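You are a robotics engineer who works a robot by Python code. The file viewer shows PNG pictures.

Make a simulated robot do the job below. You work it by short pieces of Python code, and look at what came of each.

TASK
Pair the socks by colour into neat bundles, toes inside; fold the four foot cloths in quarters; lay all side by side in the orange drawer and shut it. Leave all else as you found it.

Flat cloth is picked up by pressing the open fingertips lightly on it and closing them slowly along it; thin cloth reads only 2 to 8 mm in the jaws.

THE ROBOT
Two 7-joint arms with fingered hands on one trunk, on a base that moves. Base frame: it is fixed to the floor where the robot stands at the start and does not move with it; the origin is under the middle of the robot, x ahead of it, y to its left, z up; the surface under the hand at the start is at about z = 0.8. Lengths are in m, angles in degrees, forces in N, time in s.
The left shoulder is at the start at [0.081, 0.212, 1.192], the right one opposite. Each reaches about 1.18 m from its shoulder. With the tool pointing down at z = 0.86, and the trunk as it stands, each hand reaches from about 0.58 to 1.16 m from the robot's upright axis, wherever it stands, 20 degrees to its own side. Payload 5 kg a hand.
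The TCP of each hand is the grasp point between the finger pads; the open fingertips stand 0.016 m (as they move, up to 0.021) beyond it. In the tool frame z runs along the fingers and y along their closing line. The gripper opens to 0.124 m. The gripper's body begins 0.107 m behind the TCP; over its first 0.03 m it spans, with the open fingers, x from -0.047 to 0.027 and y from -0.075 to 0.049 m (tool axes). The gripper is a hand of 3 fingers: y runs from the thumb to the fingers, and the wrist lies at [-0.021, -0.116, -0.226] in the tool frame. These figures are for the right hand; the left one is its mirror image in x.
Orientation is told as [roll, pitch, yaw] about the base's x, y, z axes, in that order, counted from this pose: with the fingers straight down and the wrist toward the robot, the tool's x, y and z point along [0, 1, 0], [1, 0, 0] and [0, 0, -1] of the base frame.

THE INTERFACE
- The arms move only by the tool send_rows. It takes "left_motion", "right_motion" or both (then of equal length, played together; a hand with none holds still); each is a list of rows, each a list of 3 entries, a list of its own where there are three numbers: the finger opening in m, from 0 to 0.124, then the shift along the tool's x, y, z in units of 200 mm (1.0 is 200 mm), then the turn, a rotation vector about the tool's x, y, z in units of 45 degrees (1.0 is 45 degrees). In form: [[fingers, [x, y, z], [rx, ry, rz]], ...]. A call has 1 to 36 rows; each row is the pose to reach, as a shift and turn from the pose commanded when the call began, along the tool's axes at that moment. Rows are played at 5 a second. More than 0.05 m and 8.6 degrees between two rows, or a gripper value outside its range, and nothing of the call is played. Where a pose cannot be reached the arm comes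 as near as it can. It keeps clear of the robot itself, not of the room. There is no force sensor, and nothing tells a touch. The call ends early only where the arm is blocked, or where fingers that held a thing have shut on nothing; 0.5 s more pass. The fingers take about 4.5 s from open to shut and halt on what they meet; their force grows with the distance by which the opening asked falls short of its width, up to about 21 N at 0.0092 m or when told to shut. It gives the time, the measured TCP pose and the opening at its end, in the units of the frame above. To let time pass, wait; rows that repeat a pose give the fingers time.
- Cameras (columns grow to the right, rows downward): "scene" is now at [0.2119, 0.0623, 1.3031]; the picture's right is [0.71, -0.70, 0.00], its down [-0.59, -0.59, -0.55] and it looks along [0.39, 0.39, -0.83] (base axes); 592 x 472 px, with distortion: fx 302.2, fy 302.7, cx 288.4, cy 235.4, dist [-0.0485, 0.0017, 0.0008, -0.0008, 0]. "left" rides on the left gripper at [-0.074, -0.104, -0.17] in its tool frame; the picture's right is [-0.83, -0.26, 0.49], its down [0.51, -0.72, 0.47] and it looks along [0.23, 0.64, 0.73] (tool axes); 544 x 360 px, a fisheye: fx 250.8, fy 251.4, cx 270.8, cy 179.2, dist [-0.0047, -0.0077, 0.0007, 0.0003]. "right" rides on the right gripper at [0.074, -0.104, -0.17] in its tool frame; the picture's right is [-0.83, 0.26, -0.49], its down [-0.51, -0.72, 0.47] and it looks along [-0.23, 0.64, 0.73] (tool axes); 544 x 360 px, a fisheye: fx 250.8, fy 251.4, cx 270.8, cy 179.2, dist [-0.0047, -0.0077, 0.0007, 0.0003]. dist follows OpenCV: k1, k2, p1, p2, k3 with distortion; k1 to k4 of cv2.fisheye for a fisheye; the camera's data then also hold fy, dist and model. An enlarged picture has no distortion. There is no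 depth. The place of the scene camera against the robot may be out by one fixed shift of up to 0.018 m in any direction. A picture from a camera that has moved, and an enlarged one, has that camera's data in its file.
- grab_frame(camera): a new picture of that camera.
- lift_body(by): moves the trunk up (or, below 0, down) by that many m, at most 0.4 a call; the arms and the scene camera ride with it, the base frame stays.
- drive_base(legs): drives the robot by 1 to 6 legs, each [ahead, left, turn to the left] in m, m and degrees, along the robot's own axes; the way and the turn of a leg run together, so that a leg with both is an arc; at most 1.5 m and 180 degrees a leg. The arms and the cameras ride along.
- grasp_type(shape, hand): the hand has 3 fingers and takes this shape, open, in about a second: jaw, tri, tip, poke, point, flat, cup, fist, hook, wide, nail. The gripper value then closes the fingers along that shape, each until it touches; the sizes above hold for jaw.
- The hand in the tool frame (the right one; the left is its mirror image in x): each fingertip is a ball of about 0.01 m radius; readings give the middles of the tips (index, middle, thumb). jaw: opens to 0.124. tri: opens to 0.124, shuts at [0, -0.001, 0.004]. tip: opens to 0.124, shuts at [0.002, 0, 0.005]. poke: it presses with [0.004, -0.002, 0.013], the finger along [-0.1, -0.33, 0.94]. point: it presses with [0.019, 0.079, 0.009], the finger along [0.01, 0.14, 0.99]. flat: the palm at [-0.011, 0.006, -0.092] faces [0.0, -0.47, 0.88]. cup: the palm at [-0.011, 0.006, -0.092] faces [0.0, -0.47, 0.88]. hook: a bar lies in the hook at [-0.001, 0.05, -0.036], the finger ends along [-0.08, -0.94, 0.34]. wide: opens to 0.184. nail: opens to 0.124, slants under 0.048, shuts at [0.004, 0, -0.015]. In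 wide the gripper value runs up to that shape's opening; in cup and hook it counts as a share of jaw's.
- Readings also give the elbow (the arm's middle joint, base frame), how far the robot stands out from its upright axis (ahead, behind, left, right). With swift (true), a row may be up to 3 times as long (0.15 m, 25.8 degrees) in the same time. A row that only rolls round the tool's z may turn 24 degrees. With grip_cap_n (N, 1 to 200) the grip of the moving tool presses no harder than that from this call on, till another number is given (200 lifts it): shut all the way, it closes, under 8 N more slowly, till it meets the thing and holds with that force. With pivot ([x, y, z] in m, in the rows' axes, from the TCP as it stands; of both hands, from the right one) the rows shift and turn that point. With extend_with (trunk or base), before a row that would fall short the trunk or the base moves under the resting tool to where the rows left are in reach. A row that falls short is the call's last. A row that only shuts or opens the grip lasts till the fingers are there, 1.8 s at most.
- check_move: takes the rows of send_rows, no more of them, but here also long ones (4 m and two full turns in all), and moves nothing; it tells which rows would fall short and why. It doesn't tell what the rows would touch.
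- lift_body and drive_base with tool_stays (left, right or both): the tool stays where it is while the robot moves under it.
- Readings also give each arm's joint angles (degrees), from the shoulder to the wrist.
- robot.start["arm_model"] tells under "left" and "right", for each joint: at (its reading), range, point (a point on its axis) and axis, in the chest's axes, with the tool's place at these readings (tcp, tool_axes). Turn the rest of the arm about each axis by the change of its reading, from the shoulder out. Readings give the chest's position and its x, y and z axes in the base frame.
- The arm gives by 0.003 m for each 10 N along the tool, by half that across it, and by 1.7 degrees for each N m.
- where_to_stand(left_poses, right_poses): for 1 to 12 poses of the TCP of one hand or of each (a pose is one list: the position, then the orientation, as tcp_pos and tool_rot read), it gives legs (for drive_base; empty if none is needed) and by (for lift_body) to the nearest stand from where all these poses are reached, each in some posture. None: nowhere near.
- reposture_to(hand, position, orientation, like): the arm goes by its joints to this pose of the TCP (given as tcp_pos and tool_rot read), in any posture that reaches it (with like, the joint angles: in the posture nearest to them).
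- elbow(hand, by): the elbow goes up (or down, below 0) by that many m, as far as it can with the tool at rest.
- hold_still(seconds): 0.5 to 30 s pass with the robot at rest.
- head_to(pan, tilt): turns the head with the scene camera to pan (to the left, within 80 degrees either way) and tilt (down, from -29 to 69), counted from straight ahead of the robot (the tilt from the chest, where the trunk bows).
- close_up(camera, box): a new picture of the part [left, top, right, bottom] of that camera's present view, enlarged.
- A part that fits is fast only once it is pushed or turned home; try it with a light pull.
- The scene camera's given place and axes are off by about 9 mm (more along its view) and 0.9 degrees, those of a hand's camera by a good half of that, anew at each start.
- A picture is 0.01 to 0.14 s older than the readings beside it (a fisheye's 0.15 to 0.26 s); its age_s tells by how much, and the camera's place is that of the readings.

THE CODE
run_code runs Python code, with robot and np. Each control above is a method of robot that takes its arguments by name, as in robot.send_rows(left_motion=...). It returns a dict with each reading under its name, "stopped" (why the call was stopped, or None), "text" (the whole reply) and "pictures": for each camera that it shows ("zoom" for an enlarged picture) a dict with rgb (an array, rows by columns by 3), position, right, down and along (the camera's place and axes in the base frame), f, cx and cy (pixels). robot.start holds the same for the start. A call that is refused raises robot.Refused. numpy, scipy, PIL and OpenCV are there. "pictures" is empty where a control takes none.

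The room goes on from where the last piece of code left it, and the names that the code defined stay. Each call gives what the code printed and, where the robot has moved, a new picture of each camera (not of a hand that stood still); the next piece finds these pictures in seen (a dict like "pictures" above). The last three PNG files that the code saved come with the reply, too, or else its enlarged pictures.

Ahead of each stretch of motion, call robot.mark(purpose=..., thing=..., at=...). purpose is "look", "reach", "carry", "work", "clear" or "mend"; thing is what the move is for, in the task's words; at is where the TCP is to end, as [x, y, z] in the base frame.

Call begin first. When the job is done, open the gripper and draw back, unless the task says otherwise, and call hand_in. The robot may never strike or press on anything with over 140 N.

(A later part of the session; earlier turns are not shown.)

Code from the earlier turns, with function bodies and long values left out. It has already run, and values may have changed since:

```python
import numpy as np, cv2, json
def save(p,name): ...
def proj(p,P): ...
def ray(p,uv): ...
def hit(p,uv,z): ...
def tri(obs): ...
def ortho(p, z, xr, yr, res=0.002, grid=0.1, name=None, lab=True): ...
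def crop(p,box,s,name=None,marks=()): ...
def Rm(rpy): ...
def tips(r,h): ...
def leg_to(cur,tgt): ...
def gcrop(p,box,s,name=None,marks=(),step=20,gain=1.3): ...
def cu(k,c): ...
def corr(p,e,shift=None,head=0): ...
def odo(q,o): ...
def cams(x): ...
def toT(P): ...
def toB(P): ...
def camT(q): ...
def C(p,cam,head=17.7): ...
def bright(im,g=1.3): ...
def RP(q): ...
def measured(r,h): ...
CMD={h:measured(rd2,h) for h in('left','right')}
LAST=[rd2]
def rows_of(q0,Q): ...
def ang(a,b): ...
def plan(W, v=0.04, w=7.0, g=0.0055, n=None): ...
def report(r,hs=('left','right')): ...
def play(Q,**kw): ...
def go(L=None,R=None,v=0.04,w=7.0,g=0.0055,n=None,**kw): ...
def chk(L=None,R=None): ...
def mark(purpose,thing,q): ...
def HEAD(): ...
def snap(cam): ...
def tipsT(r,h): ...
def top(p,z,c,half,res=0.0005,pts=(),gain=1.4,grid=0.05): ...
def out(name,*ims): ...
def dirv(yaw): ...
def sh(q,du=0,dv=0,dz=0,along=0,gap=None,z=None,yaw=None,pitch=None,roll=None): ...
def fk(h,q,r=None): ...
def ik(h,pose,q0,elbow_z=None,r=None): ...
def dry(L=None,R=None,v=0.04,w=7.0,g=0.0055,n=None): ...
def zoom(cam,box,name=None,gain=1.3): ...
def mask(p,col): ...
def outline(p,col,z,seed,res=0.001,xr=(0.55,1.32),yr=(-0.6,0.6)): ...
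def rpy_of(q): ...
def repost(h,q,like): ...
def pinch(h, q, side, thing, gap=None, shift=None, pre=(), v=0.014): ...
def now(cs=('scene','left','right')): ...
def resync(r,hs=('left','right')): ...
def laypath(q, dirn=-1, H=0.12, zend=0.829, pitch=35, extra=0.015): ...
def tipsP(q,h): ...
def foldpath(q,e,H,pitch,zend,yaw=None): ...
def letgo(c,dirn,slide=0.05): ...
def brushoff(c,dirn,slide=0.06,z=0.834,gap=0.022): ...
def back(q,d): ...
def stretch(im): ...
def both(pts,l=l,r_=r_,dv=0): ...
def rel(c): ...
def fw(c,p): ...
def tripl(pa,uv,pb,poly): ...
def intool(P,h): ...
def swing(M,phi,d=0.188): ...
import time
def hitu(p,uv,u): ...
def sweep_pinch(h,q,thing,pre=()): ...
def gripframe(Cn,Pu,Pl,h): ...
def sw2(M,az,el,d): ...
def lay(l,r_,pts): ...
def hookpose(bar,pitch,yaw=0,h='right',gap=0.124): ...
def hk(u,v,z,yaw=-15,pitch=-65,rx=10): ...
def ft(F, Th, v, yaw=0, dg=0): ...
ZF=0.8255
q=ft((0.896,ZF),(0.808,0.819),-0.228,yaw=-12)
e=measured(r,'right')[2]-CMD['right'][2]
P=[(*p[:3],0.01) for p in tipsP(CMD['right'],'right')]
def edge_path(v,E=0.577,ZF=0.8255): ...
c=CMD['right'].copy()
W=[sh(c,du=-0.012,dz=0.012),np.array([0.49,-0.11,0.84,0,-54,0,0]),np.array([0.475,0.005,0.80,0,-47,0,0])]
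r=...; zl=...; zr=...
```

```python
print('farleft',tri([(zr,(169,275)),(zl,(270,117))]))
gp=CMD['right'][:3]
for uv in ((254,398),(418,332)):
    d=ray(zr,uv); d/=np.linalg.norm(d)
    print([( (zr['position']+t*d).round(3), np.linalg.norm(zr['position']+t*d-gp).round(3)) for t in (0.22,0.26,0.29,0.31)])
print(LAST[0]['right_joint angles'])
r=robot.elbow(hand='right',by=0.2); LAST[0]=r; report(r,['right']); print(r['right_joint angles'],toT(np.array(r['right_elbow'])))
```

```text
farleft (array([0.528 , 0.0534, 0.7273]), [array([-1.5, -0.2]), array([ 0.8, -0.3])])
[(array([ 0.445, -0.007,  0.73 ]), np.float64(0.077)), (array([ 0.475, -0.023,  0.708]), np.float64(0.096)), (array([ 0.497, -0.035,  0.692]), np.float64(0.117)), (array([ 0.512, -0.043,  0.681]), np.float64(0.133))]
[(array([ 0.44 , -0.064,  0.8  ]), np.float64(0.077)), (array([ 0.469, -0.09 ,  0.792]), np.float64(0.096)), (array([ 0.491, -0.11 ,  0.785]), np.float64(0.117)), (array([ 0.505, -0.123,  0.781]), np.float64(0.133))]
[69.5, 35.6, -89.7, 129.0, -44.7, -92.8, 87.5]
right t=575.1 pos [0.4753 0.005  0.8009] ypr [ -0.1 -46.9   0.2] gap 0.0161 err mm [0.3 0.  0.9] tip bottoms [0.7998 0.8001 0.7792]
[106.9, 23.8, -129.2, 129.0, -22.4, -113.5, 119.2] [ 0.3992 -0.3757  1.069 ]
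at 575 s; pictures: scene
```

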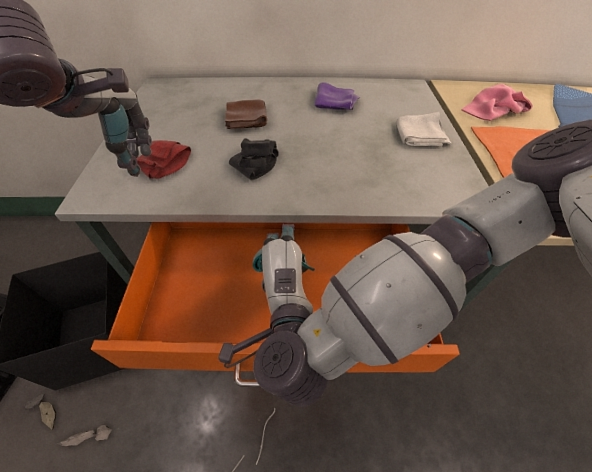

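```python
zr=zoom('right',[20,70,140,190]); zs=zoom('scene',[135,205,205,260]); zr2=zoom('right',[290,250,390,350])
out('a.png',stretch(zs['rgb']),stretch(zr['rgb']),stretch(zr2['rgb']))
qq=np.array(LAST[0]['right_joint angles'])
for P in ([0.548,0.005,0.765,0,-42,0,0],[0.505,0.005,0.725,0,-32,0,0],[0.46,0.005,0.686,0,-20,0,0],[0.42,0.005,0.69,0,-10,0,0]):
    for ez in (0.95,1.05): print(ez,ik('right',np.array(P),qq,ez))
```

```text
0.95 (array([  85.1,   34.3, -100.3,  120.2,  -29.7,  -90.8,   99.7]), np.float64(0.0), array([ 0.304, -0.449,  0.95 ]))
1.05 (array([ 103.4,   28.3, -120.9,  120.2,  -19.4,  -98.2,  116. ]), np.float64(0.0), array([ 0.379, -0.408,  1.05 ]))
0.95 (array([  85.3,   34.2, -102.6,  122.5,  -20.8,  -91.9,  100.8]), np.float64(0.0), array([ 0.304, -0.449,  0.95 ]))
1.05 (array([ 103.6,   27.5, -123. ,  122.5,  -10.8,  -96.9,  118.4]), np.float64(0.0), array([ 0.382, -0.403,  1.05 ]))
0.95 (array([  85.4,   34.2, -103.6,  124.1,   -9.4,  -91.4,  101.4]), np.float64(0.0), array([ 0.304, -0.449,  0.95 ]))
1.05 (array([ 103.7,   27.2, -123.7,  124.1,   -0.4,  -92.9,  119.8]), np.float64(0.0), array([ 0.383, -0.401,  1.05 ]))
0.95 (array([  84.8,   35. , -100.1,  128. ,    1.6,  -92.6,   98.6]), np.float64(0.0), array([ 0.3  , -0.454,  0.95 ]))
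1.05 (array([ 103.1,   29.4, -119.5,  128. ,    9.4,  -90.9,  116.2]), np.float64(0.0), array([ 0.376, -0.416,  1.05 ]))
at 576 s; pictures: a.png
```

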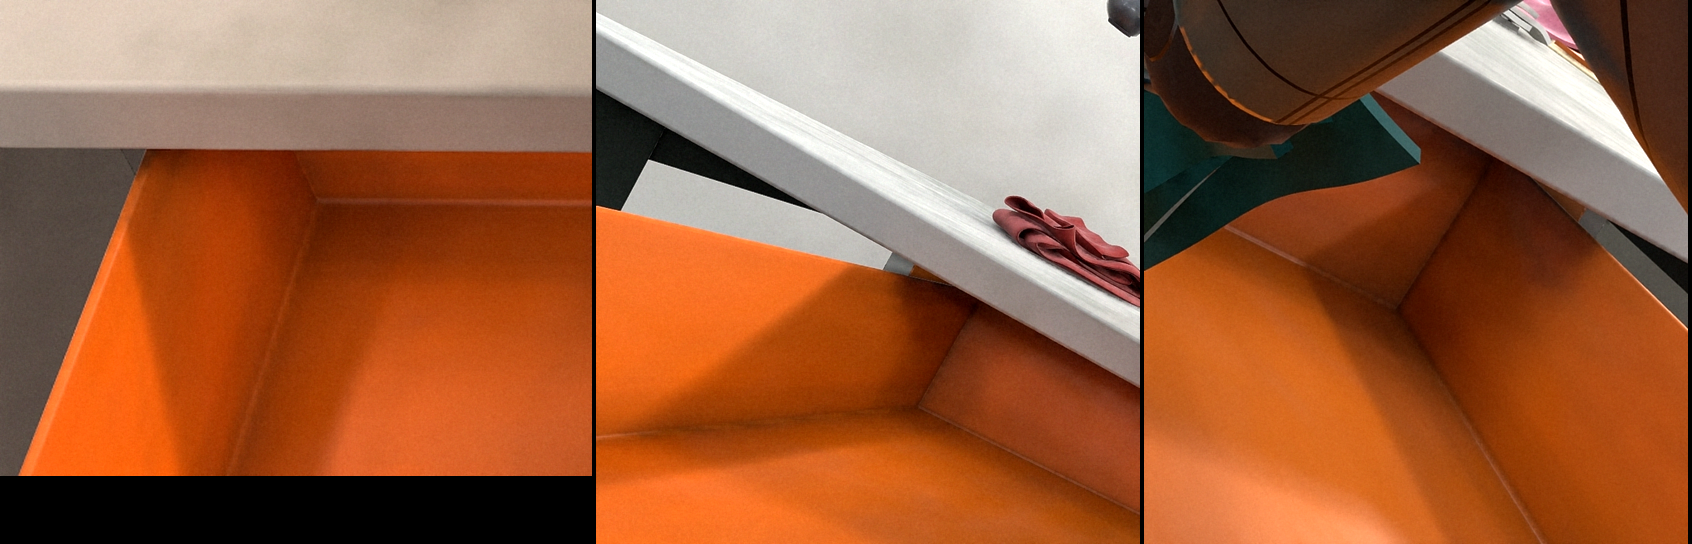

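```python
P,res=tri([(zs,(317,201)),(zr,(323,406))]); print(P,res); print('right corner',hit(zr2,(254,310),P[2]), hit(zr2,(400,544),P[2]))
W=[np.array([0.515,0.008,0.785,0,-45,0,0]),np.array([0.547,0.008,0.762,0,-41,0,0])]
r=go(R=W,v=0.014); print(toT(np.array(r['right_elbow'])),r['right_joint angles'])
zr=zoom('right',[130,100,400,355]); zl=zoom('left',[410,130,544,270]); out('a.png',bright(zr['rgb'],1.8),bright(zl['rgb'],1.7))
```

```text
[0.6548 0.3074 0.6683] [array([ 2.9, -1.2]), array([-1.9, -0.5])]
right corner [ 0.6443 -0.2862  0.6683] [ 0.5298 -0.2826  0.6683]
right t=577.2 pos [0.5475 0.0083 0.7632] ypr [ -0.3 -41.    0.4] gap 0.0149 err mm [0.5 0.3 1.2] tip bottoms [0.7598 0.7612 0.7418]
[ 0.3698 -0.4156  1.033 ] [100.6, 29.4, -117.4, 120.2, -20.1, -97.0, 113.3]
at 578 s; pictures: scene, right, a.png
```

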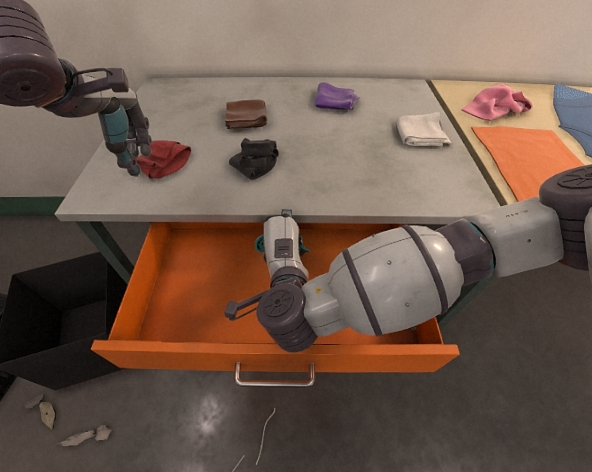

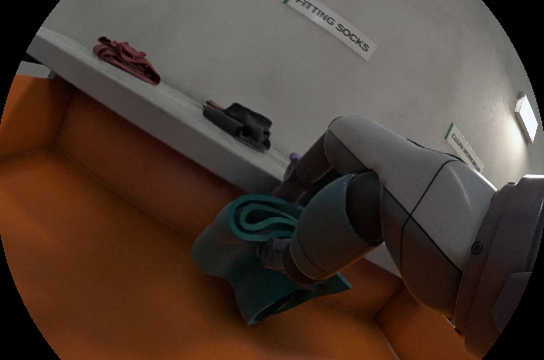

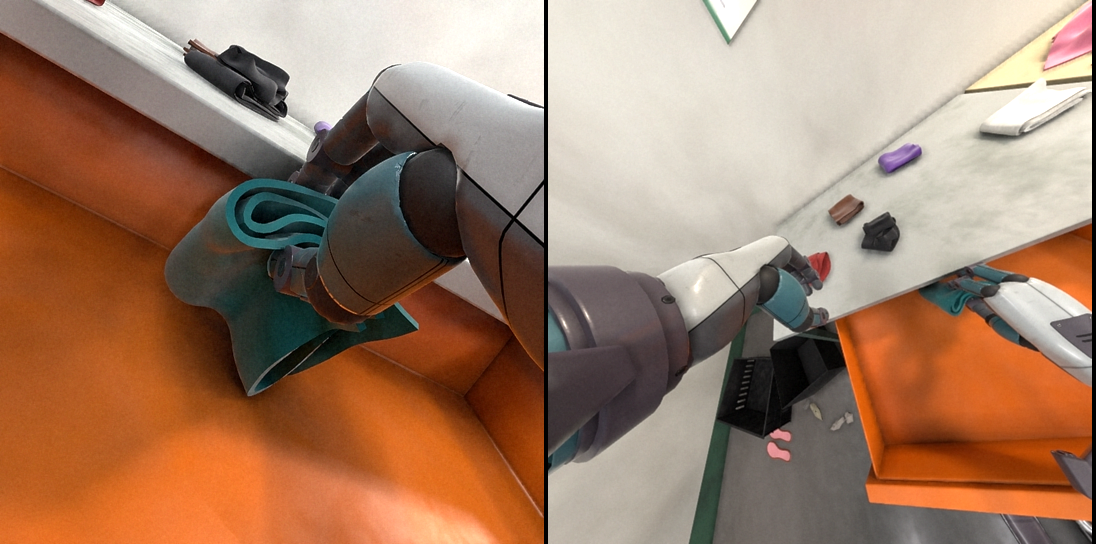

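```python
W=[np.array([0.525,0.008,0.749,0,-38,0,0]),np.array([0.492,0.008,0.722,0,-31,0,0]),np.array([0.464,0.008,0.692,0,-22,0,0])]
r=go(R=W,v=0.012); print(toT(np.array(r['right_elbow'])))
time.sleep(0.7); zr=zoom('right',[130,100,400,355]); zl=zoom('left',[400,180,520,300]); out('a.png',bright(zr['rgb'],1.8),bright(zl['rgb'],1.7))
```

```text
right t=580.6 pos [0.4642 0.0084 0.6935] ypr [ -0.2 -22.    0.3] gap 0.0139 err mm [0.2 0.4 1.5] tip bottoms [0.6838 0.6855 0.6744]
[ 0.3532 -0.4242  1.0051]
at 581 s; pictures: scene, right, a.png
```

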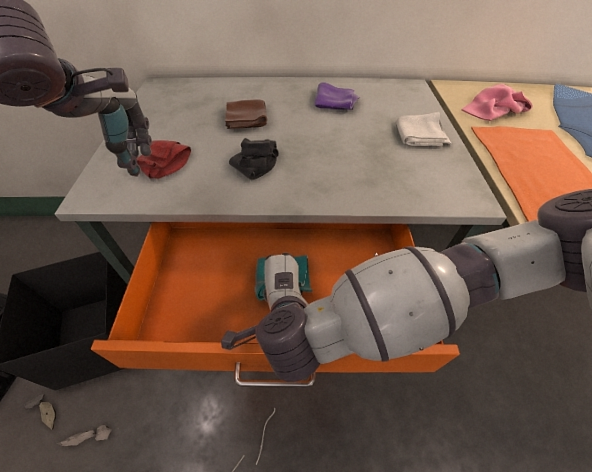

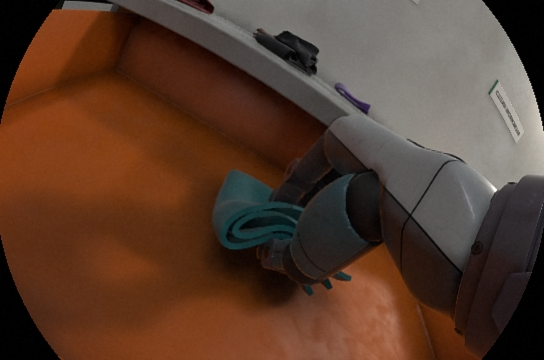

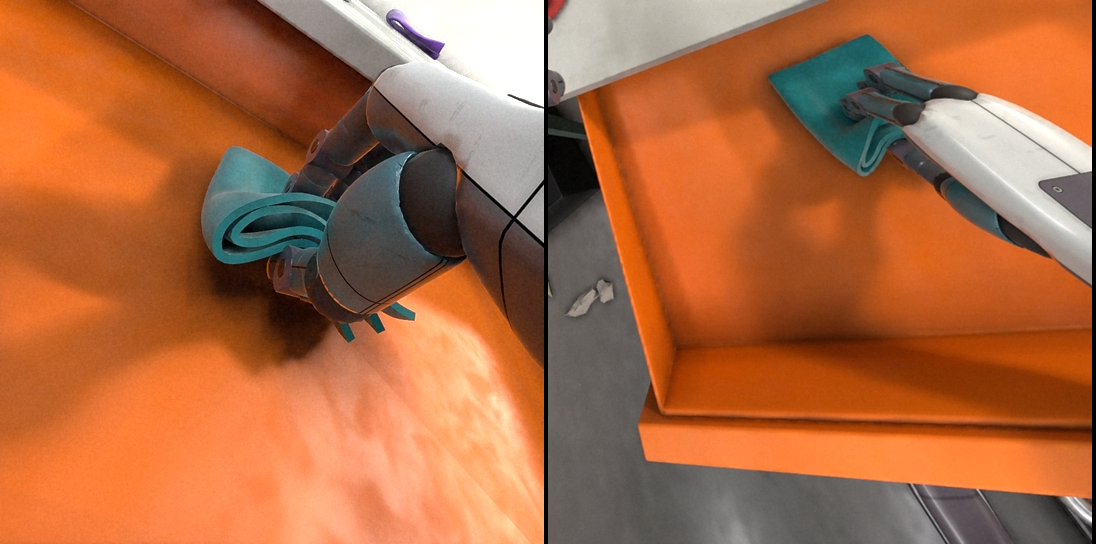

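```python
c=CMD['right'].copy()
W=[sh(c,gap=0.02,dz=-0.002,pitch=-20),sh(c,gap=0.04,du=-0.012,z=0.691,pitch=-15),sh(c,gap=0.056,du=-0.03,z=0.696,pitch=-9),sh(c,gap=0.066,du=-0.024,z=0.725,pitch=-6)]
mark('clear','teal foot cloth',W[-1]); r=go(R=W,n=[3,4,4,3]); print(toT(np.array(r['right_elbow'])))
time.sleep(0.7); zr=zoom('right',[130,100,400,355]); zl=zoom('left',[400,160,520,280]); out('a.png',bright(zr['rgb'],1.8),bright(zl['rgb'],1.7))
out('b.png',top(zr,0.68,(0.49,0.0),0.12,0.0005,gain=1.7),top(zl,0.68,(0.49,0.0),0.12,0.0005,gain=1.7))
```

```text
right t=584.0 pos [0.4405 0.0086 0.7262] ypr [-0.1 -5.9  0.2] gap 0.0626 err mm [0.5 0.6 1.2] tip bottoms [0.7156 0.7153 0.7081]
[ 0.3592 -0.441   1.042 ]
at 584 s; pictures: scene, right, a.png, b.png
```

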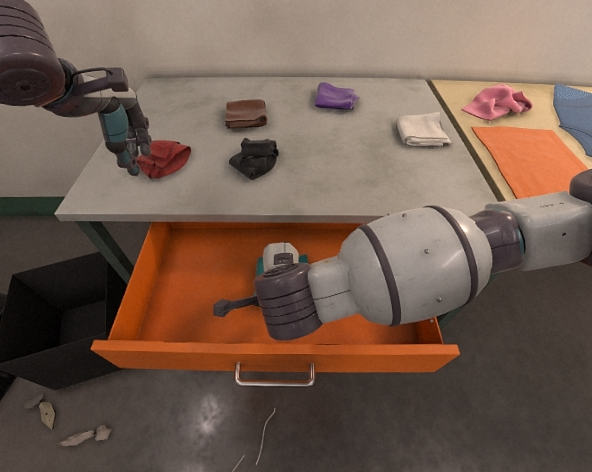

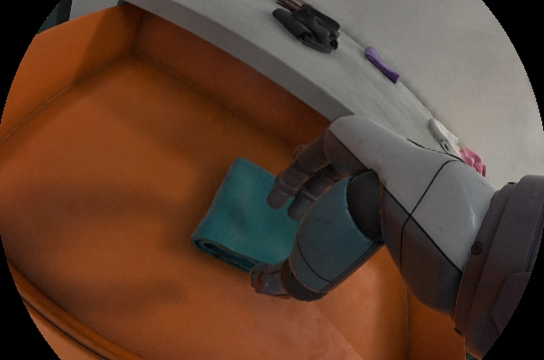

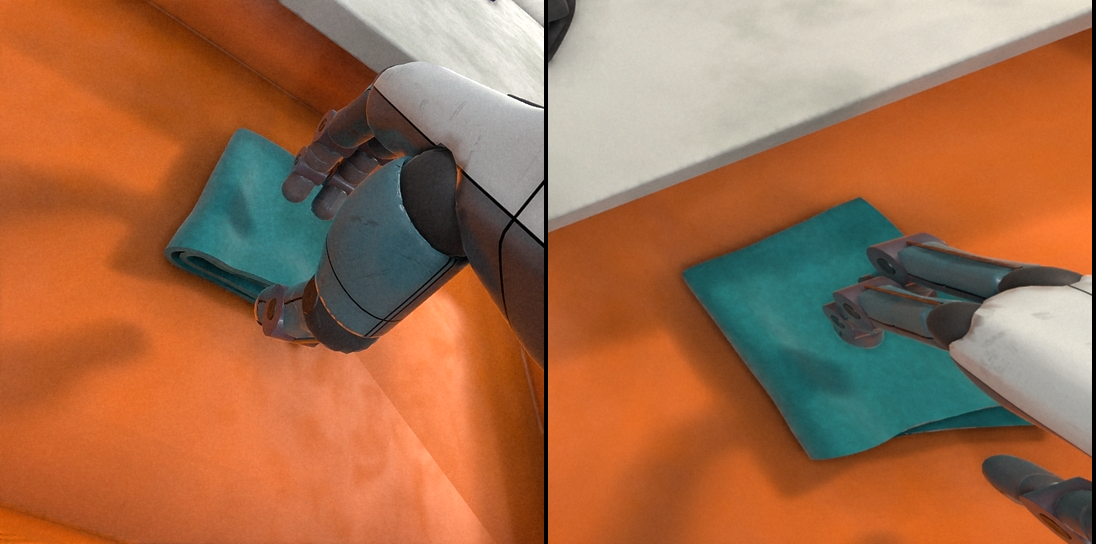

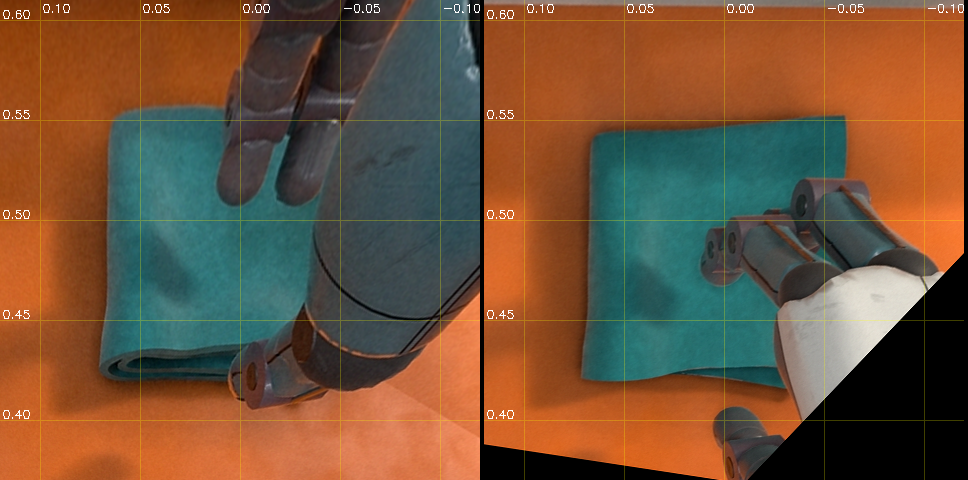

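```python
ZD=0.6855
q=ft((0.487,ZD),(0.399,ZD-0.005),0.008)
mark('carry','teal foot cloth',sh(q,du=0.068)); r=go(R=[q],v=0.01); e=measured(r,'right')[2]-CMD['right'][2]
zr=zoom('right',[170,130,380,340]); out('a.png',bright(zr['rgb'],1.8))
```

```text
right t=585.0 pos [0.4438 0.0079 0.6884] ypr [-0.1 -4.5  0.1] gap 0.0636 err mm [ 0.7 -0.1  1.4] tip bottoms [0.6767 0.6765 0.6712]
at 585 s; pictures: scene, right, a.png
```

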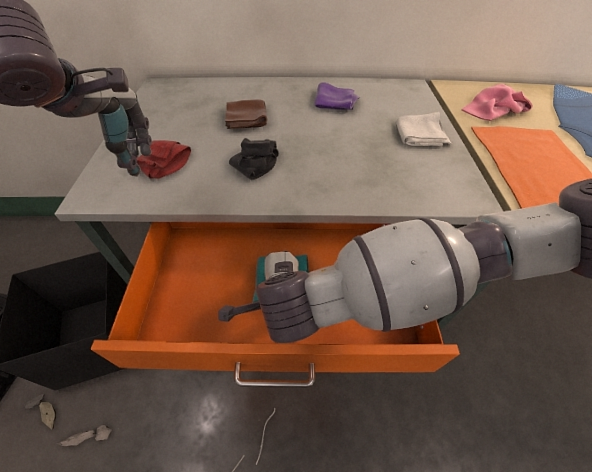

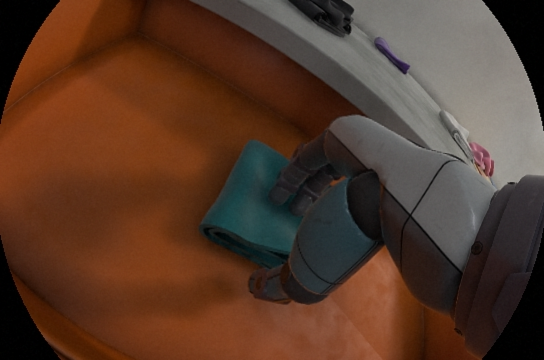

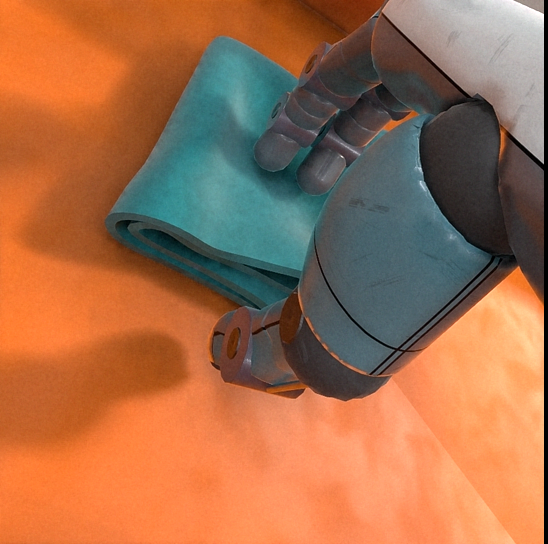

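```python
ZD=0.6815
q=ft((0.488,ZD),(0.400,ZD-0.005),0.008); r=go(R=[q],n=2); e=measured(r,'right')[2]-CMD['right'][2]
if e>0.0019:
    r=go(R=[sh(q,du=0.066)],v=0.011)
zr=zoom('right',[170,130,380,340]); zl=zoom('left',[400,150,520,270]); out('a.png',bright(zr['rgb'],1.8),bright(zl['rgb'],1.7))
```

```text
right t=586.0 pos [0.4447 0.0082 0.686 ] ypr [-0.1 -4.8  0.1] gap 0.0653 err mm [0.6 0.2 3. ] tip bottoms [0.6748 0.675  0.6685]
right t=587.7 pos [0.5103 0.0086 0.6861] ypr [-0.  -4.8  0.1] gap 0.0660 err mm [0.1 0.6 3.1] tip bottoms [0.6745 0.6749 0.6686]
at 588 s; pictures: scene, right, a.png
```

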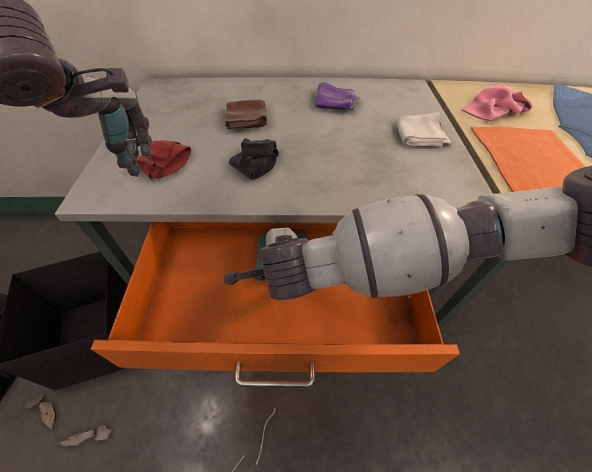

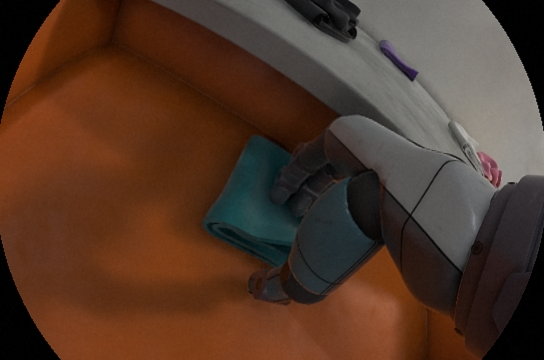

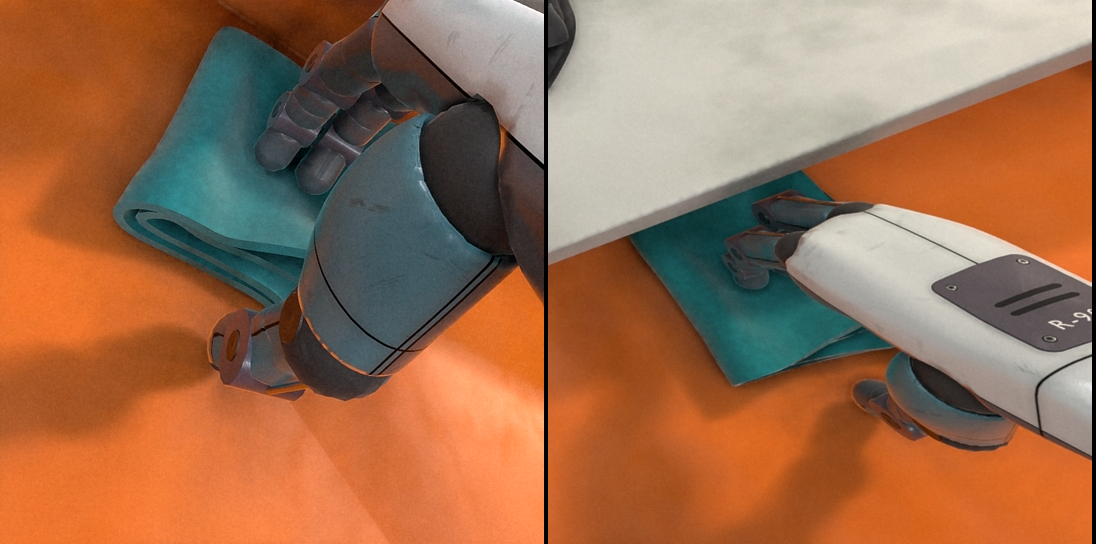

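```python
c=CMD['right'].copy(); q=ft((0.895,0.8265),(0.807,0.82),-0.396,yaw=0)
W=[sh(c,du=-0.012,z=0.712),sh(c,du=-0.04,dv=-0.01,z=0.76),sh(c,du=-0.03,dv=-0.07,z=0.85),sh(q,du=-0.17,dv=0.13,z=0.895),sh(q,du=-0.008,z=0.88)]
vv=[0.014,0.025,0.035,0.045,0.04]
if dry(R=W,v=vv):
    mark('reach','white foot cloth',q); r=go(R=W,v=vv); print(toT(np.array(r['right_elbow'])))
    zr=zoom('right',[150,120,400,355]); P=[(*p[:3],0.01) for p in tipsP(q,'right')]; zs=zoom('scene',[230,205,340,290])
    out('a.png',bright(zs['rgb'],1.7),top(zr,0.818,(0.89,-0.40),0.12,0.0005,gain=1.5,pts=P))
```

```text
21 rows: every row is in reach
right t=592.5 pos [ 0.8426 -0.3962  0.8804] ypr [ 0.1 -5.2  0.1] gap 0.0660 err mm [-0.5 -0.2  0.4] tip bottoms [0.8691 0.8695 0.8626]
[ 0.296  -0.5602  1.178 ]
at 593 s; pictures: scene, right, a.png
```

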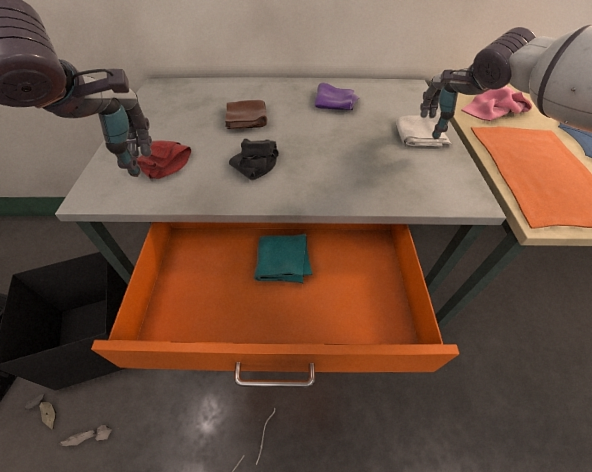

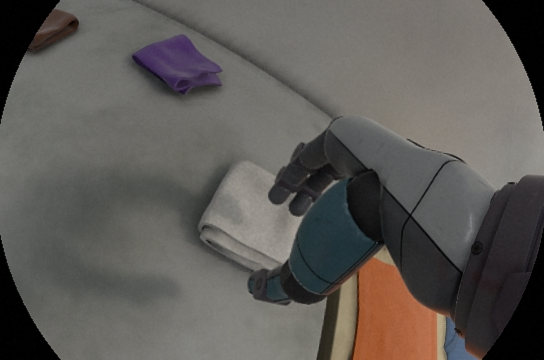

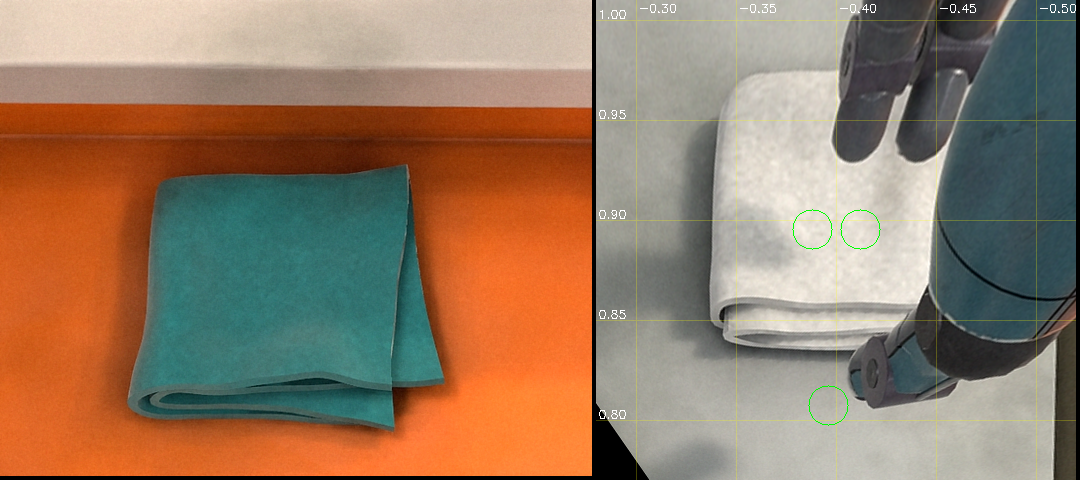

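```python
ZF=0.827
q=ft((0.901,ZF),(0.813,0.82),-0.396)
r=go(R=[sh(q,z=0.846),q],v=[0.02,0.008]); e=measured(r,'right')[2]-CMD['right'][2]
if e<0.0009: ZF-=0.0015; r=go(R=[ft((0.901,ZF),(0.813,0.82),-0.396)],n=1); e=measured(r,'right')[2]-CMD['right'][2]
if 0.0008<e<0.0045:
    W=[ft((0.88,ZF),(0.792,0.82),-0.378),ft((0.74,ZF),(0.652,0.82),-0.215),ft((0.69,ZF),(0.602,0.82),-0.18)]
    mark('carry','white foot cloth',W[-1]); go(R=W,v=[0.012,0.026,0.02])
zr=zoom('right',[130,120,400,355]); P=[(*p[:3],0.01) for p in tipsP(CMD['right'],'right')]
out('a.png',bright(zr['rgb'],1.6),top(zr,0.803,(0.68,-0.18),0.13,0.0005,gain=1.5,pts=P))
```

```text
right t=594.0 pos [ 0.8572 -0.3965  0.8283] ypr [ 0.1 -6.   0.1] gap 0.0660 err mm [ 0.2 -0.5  0.8] tip bottoms [0.8176 0.818  0.8099]
right t=594.5 pos [ 0.8577 -0.396   0.8277] ypr [ 0.2 -5.2  0.1] gap 0.0660 err mm [ 0.6 -0.   0.9] tip bottoms [0.8167 0.8168 0.8099]
right t=597.9 pos [ 0.6463 -0.18    0.8276] ypr [ 0.1 -5.2  0.1] gap 0.0658 err mm [ 0.1 -0.   0.8] tip bottoms [0.8176 0.8161 0.8098]
at 598 s; pictures: scene, right, a.png
```

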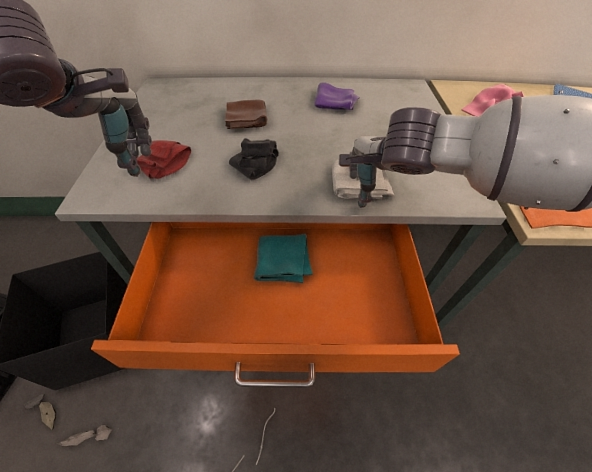

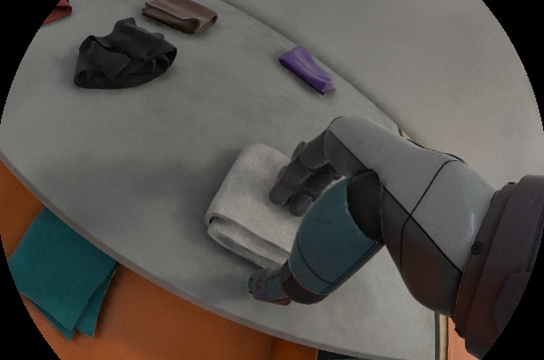

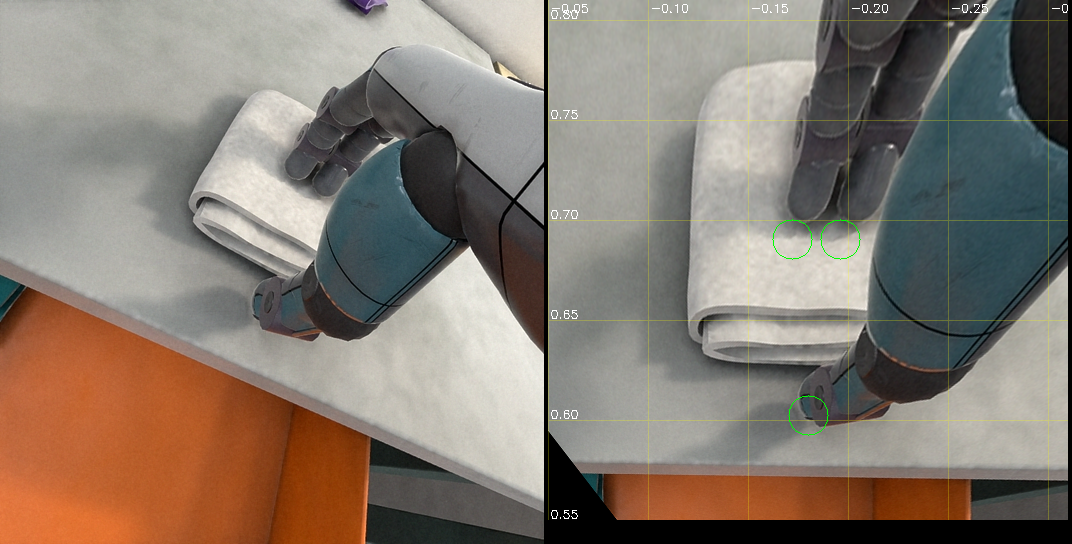

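```python
W=edge_path(-0.18,ZF=0.826); W+=[sh(W[-1],gap=0),sh(W[-1],gap=0)]
mark('reach','white foot cloth',W[-1]); r=go(R=W,n=[3,4,5,5,3,2,1],grip_cap_n=10)
if r['right_finger_gap']>0.009:
    c=CMD['right'].copy(); W=[sh(c,du=-0.012,dz=0.01),np.array([0.505,-0.179,0.825,0,-54,0,0]),np.array([0.48,-0.178,0.805,0,-48,0,0])]
    mark('carry','white foot cloth',[0.464,-0.177,0.69]); r=go(R=W,v=[0.01,0.018,0.014])
print(toT(np.array(r['right_elbow'])),r['right_joint angles'])
zr=zoom('right',[130,100,400,355]); zs=zoom('scene',[300,190,440,320]); zl=zoom('left',[440,100,544,220]); out('a.png',bright(zs['rgb'],1.5),bright(zr['rgb'],1.7))
```

```text
right t=603.3 pos [ 0.5681 -0.18    0.8178] ypr [ -0.8 -56.7   0.7] gap 0.0149 err mm [ 0.2 -0.   0.7] tip bottoms [0.8174 0.8193 0.7957]
right t=605.1 pos [ 0.4803 -0.1785  0.8057] ypr [ -0.7 -48.1   0.7] gap 0.0108 err mm [ 0.3 -0.5  0.7] tip bottoms [0.8037 0.8029 0.7831]
[ 0.1853 -0.6079  1.0338] [86.1, 60.0, -108.3, 134.7, -44.6, -85.2, 108.5]
at 606 s; pictures: scene, right, a.png
```

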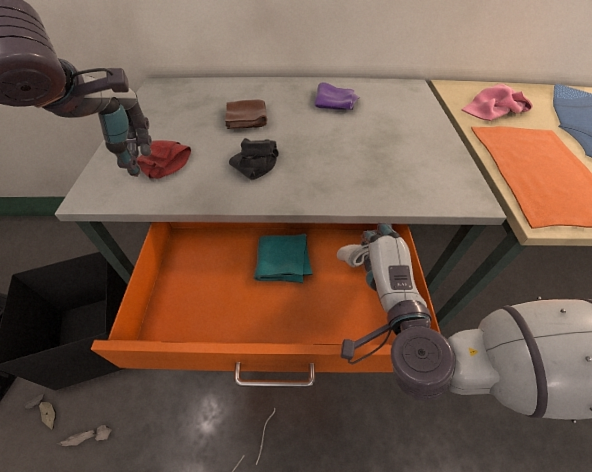

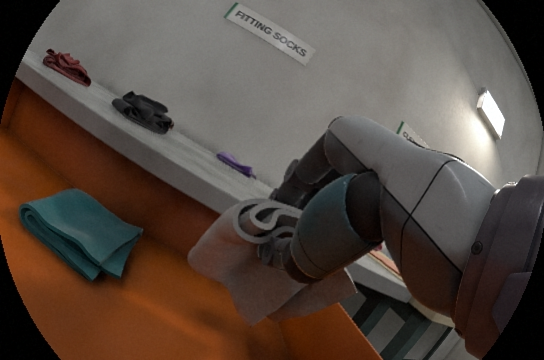

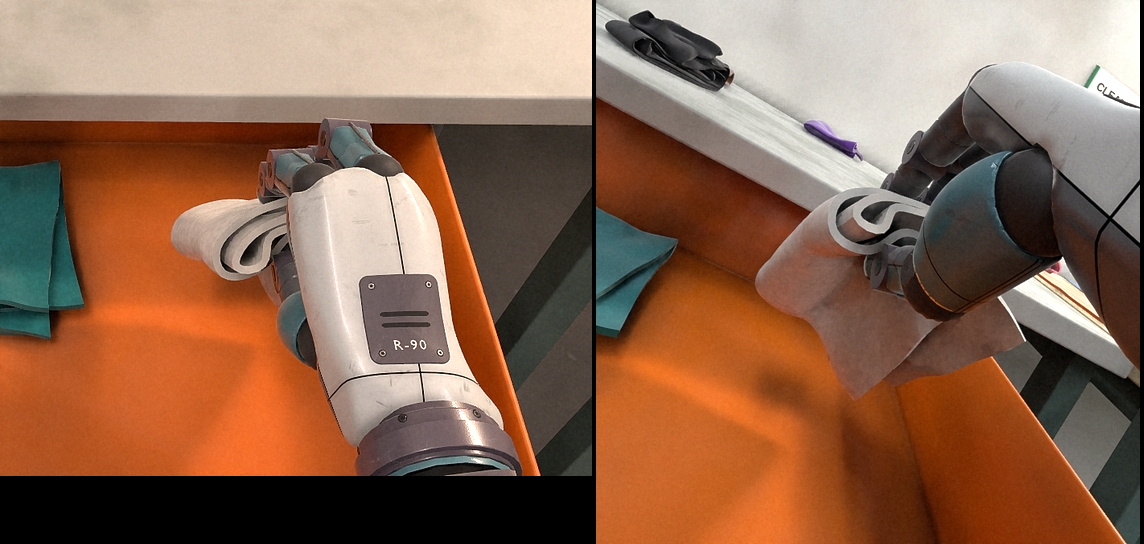

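```python
def laypath(v,yaw=0):
    return [np.array([0.517,v,0.787,yaw,-45,0,0]),np.array([0.547,v,0.762,yaw,-41,0,0]),np.array([0.525,v,0.747,yaw,-38,0,0]),np.array([0.492,v,0.72,yaw,-31,0,0]),np.array([0.464,v,0.689,yaw,-22,0,0])]
def relpath(c):
    return [sh(c,gap=0.02,dz=-0.002,pitch=-20),sh(c,gap=0.04,du=-0.012,z=0.688,pitch=-15),sh(c,gap=0.056,du=-0.032,z=0.693,pitch=-9),sh(c,gap=0.066,du=-0.024,z=0.718,pitch=-6)]
W=laypath(-0.177)
if dry(R=W,v=0.013):
    r=go(R=W[:2],v=0.014); el=toT(np.array(r['right_elbow'])); print(el)
    if el[2]>0.97:
        r=go(R=W[2:],v=0.012); print(toT(np.array(r['right_elbow'])))
time.sleep(0.7); zr=zoom('right',[130,100,400,355]); zs=zoom('scene',[300,190,440,320]); out('a.png',bright(zs['rgb'],1.5),bright(zr['rgb'],1.7))
```

```text
15 rows: every row is in reach
right t=608.3 pos [ 0.5472 -0.1766  0.7623] ypr [ -0.2 -41.2   0.3] gap 0.0108 err mm [0.2 0.4 0.3] tip bottoms [0.7568 0.7581 0.7407]
[ 0.215  -0.5911  1.0379]
right t=610.9 pos [ 0.4644 -0.1762  0.6905] ypr [ -0.3 -22.3   0.1] gap 0.0110 err mm [0.4 0.8 1.5] tip bottoms [0.6815 0.6821 0.6716]
[ 0.2038 -0.5969  1.0351]
at 611 s; pictures: scene, right, a.png
```

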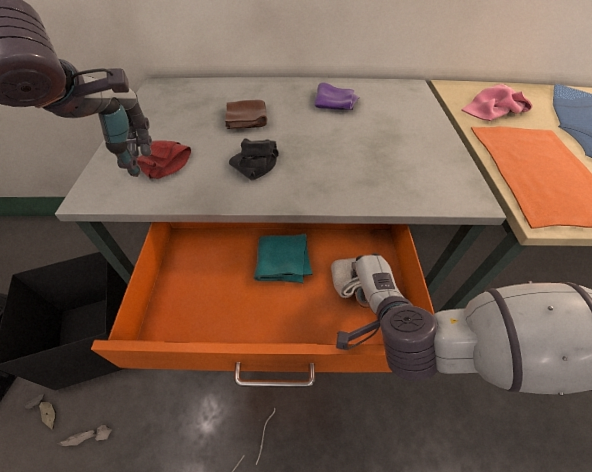

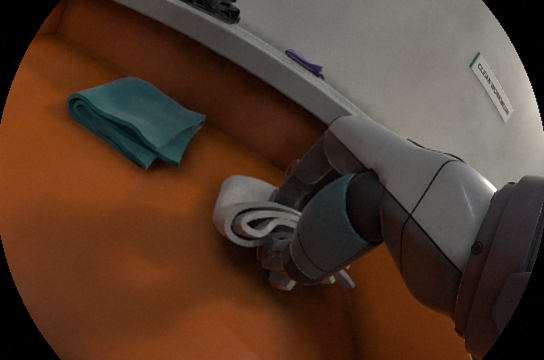

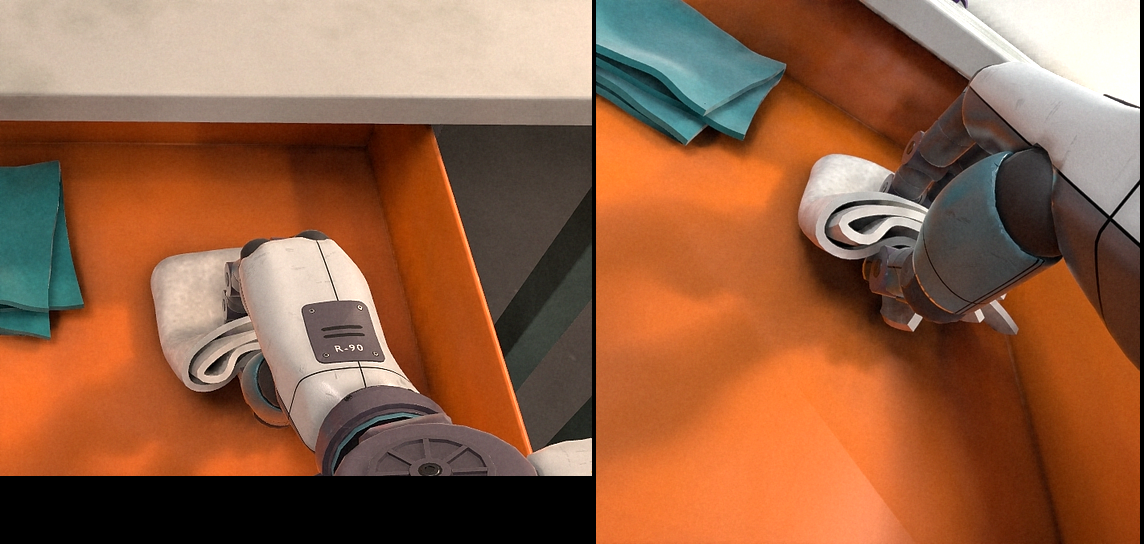

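```python
W=relpath(CMD['right'].copy()); mark('clear','white foot cloth',W[-1]); r=go(R=W,n=[3,4,4,3])
time.sleep(1); zr=zoom('right',[130,100,400,355]); zs=zoom('scene',[300,210,420,320]); zl=zoom('left',[470,120,544,220]); out('a.png',bright(zs['rgb'],1.5),bright(zr['rgb'],1.7))
pl=snap('left'); out('b.png',top(zr,0.68,(0.49,-0.18),0.12,0.0005,gain=1.6),top(pl,0.68,(0.49,-0.18),0.12,0.0005,gain=1.7))
```

```text
right t=614.2 pos [ 0.4396 -0.1765  0.7188] ypr [ 0.1 -6.   0.3] gap 0.0641 err mm [-0.4  0.5  0.8] tip bottoms [0.7078 0.7086 0.7004]
at 614 s; pictures: scene, right, a.png, b.png
```

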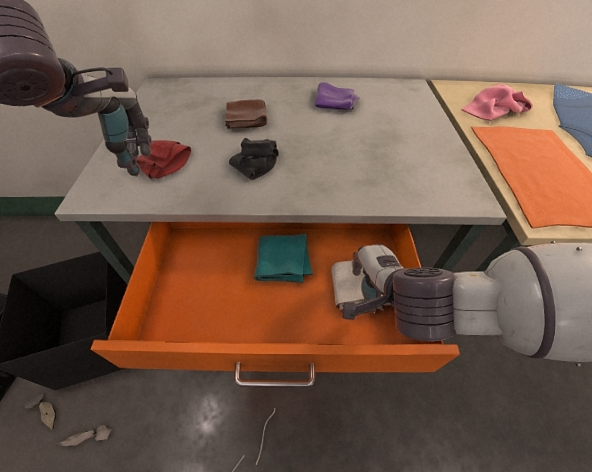

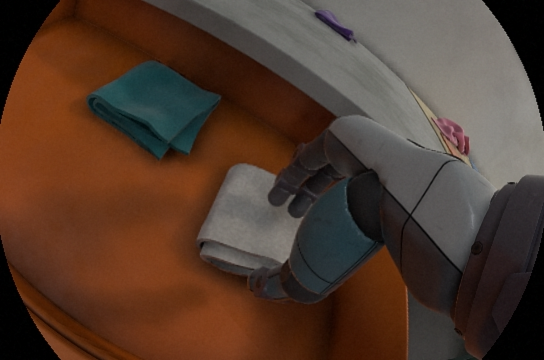

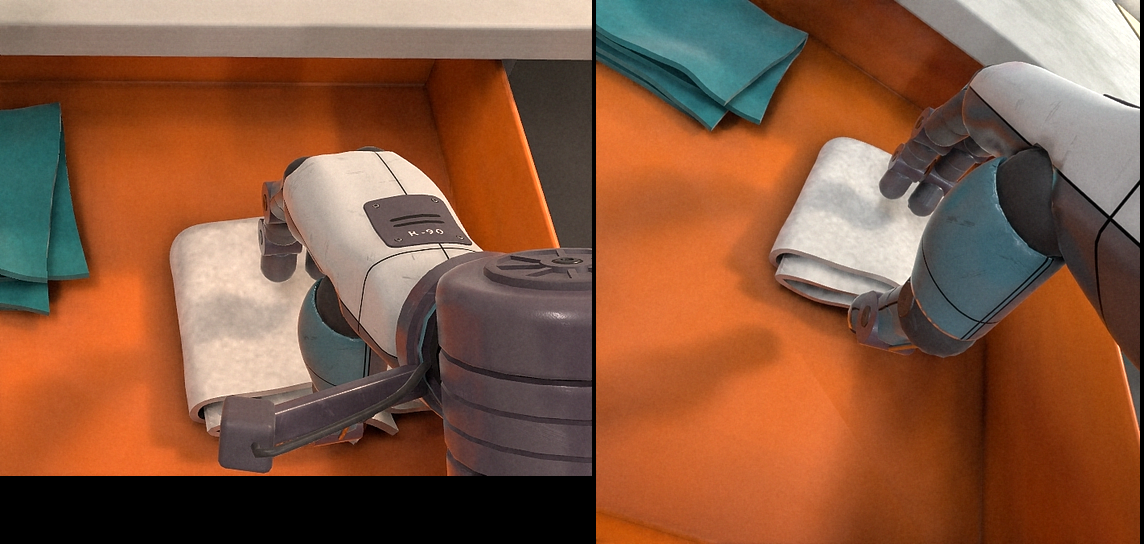

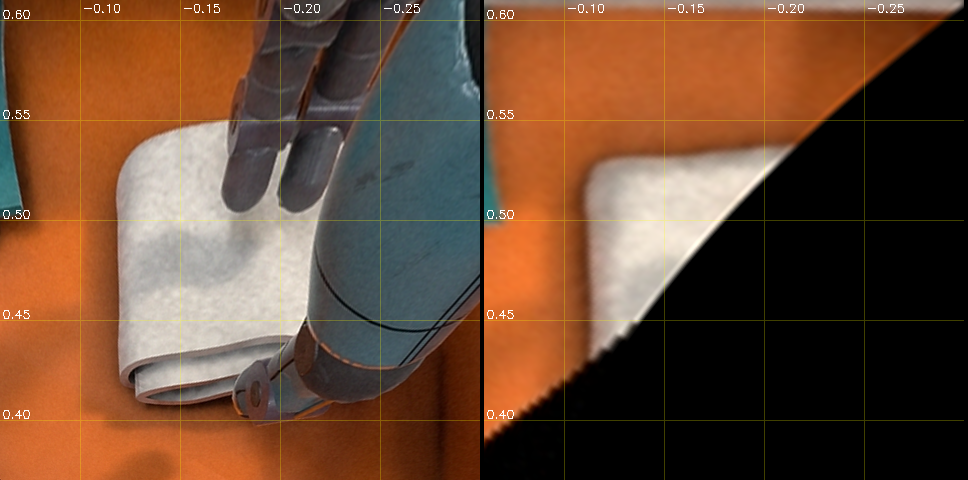

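```python
ZD=0.6822
q=ft((0.477,ZD),(0.389,ZD-0.005),-0.177); mark('carry','white foot cloth',sh(q,du=0.078)); r=go(R=[sh(q,z=0.695),q],v=[0.014,0.008]); e=measured(r,'right')[2]-CMD['right'][2]
if e>0.0015:
    r=go(R=[sh(q,du=0.078)],v=0.012)
    c=CMD['right'].copy(); q=ft((1.078,0.825),(0.99,0.8185),-0.165,yaw=-3)
    W=[sh(c,du=-0.012,z=0.712),sh(c,du=-0.04,z=0.76),sh(c,du=-0.03,z=0.85),sh(q,du=-0.28,z=0.90),sh(q,du=-0.02,z=0.875)]
    vv=[0.014,0.025,0.035,0.045,0.04]
    if dry(R=W+[q],v=vv+[0.02]):
        mark('reach','purple foot cloth',q); r=go(R=W,v=vv); print(toT(np.array(r['right_elbow'])))
        zr=zoom('right',[150,120,400,355]); P=[(*p[:3],0.01) for p in tipsP(q,'right')]; zs=zoom('scene',[300,205,420,300])
        out('a.png',bright(zs['rgb'],1.5),top(zr,0.818,(1.07,-0.17),0.12,0.0005,gain=1.7,pts=P))
```

```text
right t=615.5 pos [ 0.4344 -0.1765  0.687 ] ypr [ 0.1 -5.2  0.2] gap 0.0643 err mm [1.2 0.5 3.3] tip bottoms [0.6754 0.6767 0.6692]
right t=617.4 pos [ 0.512  -0.1766  0.6869] ypr [-0.  -5.2  0.1] gap 0.0660 err mm [0.9 0.4 3.2] tip bottoms [0.6761 0.6755 0.6691]
27 rows: right hand would fall short: row 25, 26, 27 (row 25: the arm is stretched; short by 0.008 m and 0.0 degrees; the last pose is in reach with the trunk moved by -0.1 m; with extend_with the robot looks for a place from which the rows are in reach)
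at 617 s; pictures: scene, right
```

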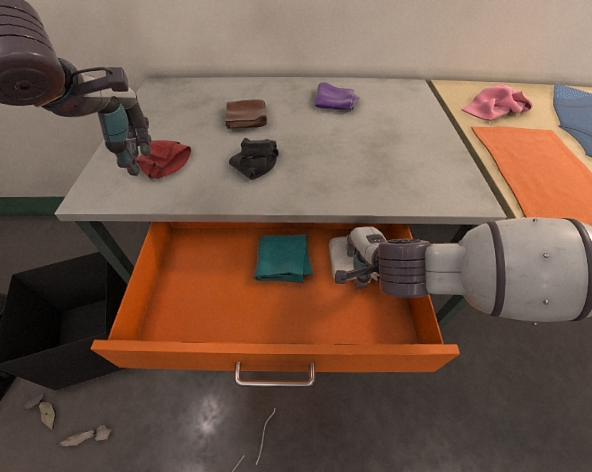

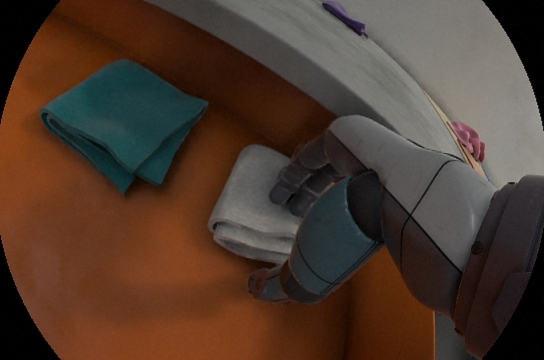

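```python
c=CMD['right'].copy()
for Fu,Tu,Tz in ((1.076,0.998,0.8145),(1.072,0.998,0.8145),(1.066,0.998,0.8145)):
    q=ft((Fu,0.825),(Tu,Tz),-0.165,yaw=-3); print(q)
    W=[sh(c,du=-0.012,z=0.712),sh(c,du=-0.04,z=0.76),sh(c,du=-0.03,z=0.85),sh(q,du=-0.28,z=0.90),sh(q,du=-0.02,z=0.875)]
    if dry(R=W+[q,q],v=vv+[0.02,0.02]): break
```

```text
[ 1.0369 -0.163   0.8238 -3.     -9.1225  0.      0.0567]
27 rows: right hand would fall short: row 25, 26, 27 (row 25: the arm is stretched; short by 0.004 m and 0.0 degrees; the last pose is in reach with the trunk moved by -0.05 m; with extend_with the robot looks for a place from which the rows are in reach)
[ 1.0349 -0.1631  0.8238 -3.     -9.6087  0.      0.0527]
27 rows: right hand would fall short: row 26, 27 (row 26: the arm is stretched; short by 0.016 m and 0.0 degrees; the last pose is in reach with the trunk moved by -0.05 m; with extend_with the robot looks for a place from which the rows are in reach)
[  1.0318  -0.1632   0.8238  -3.     -10.4428   0.       0.0468]
27 rows: right hand would fall short: row 27 (row 27: the arm is stretched; short by 0.005 m and 0.0 degrees; the last pose is in reach with the trunk moved by -0.05 m; with extend_with the robot looks for a place from which the rows are in reach)
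at 617 s; pictures: scene
```

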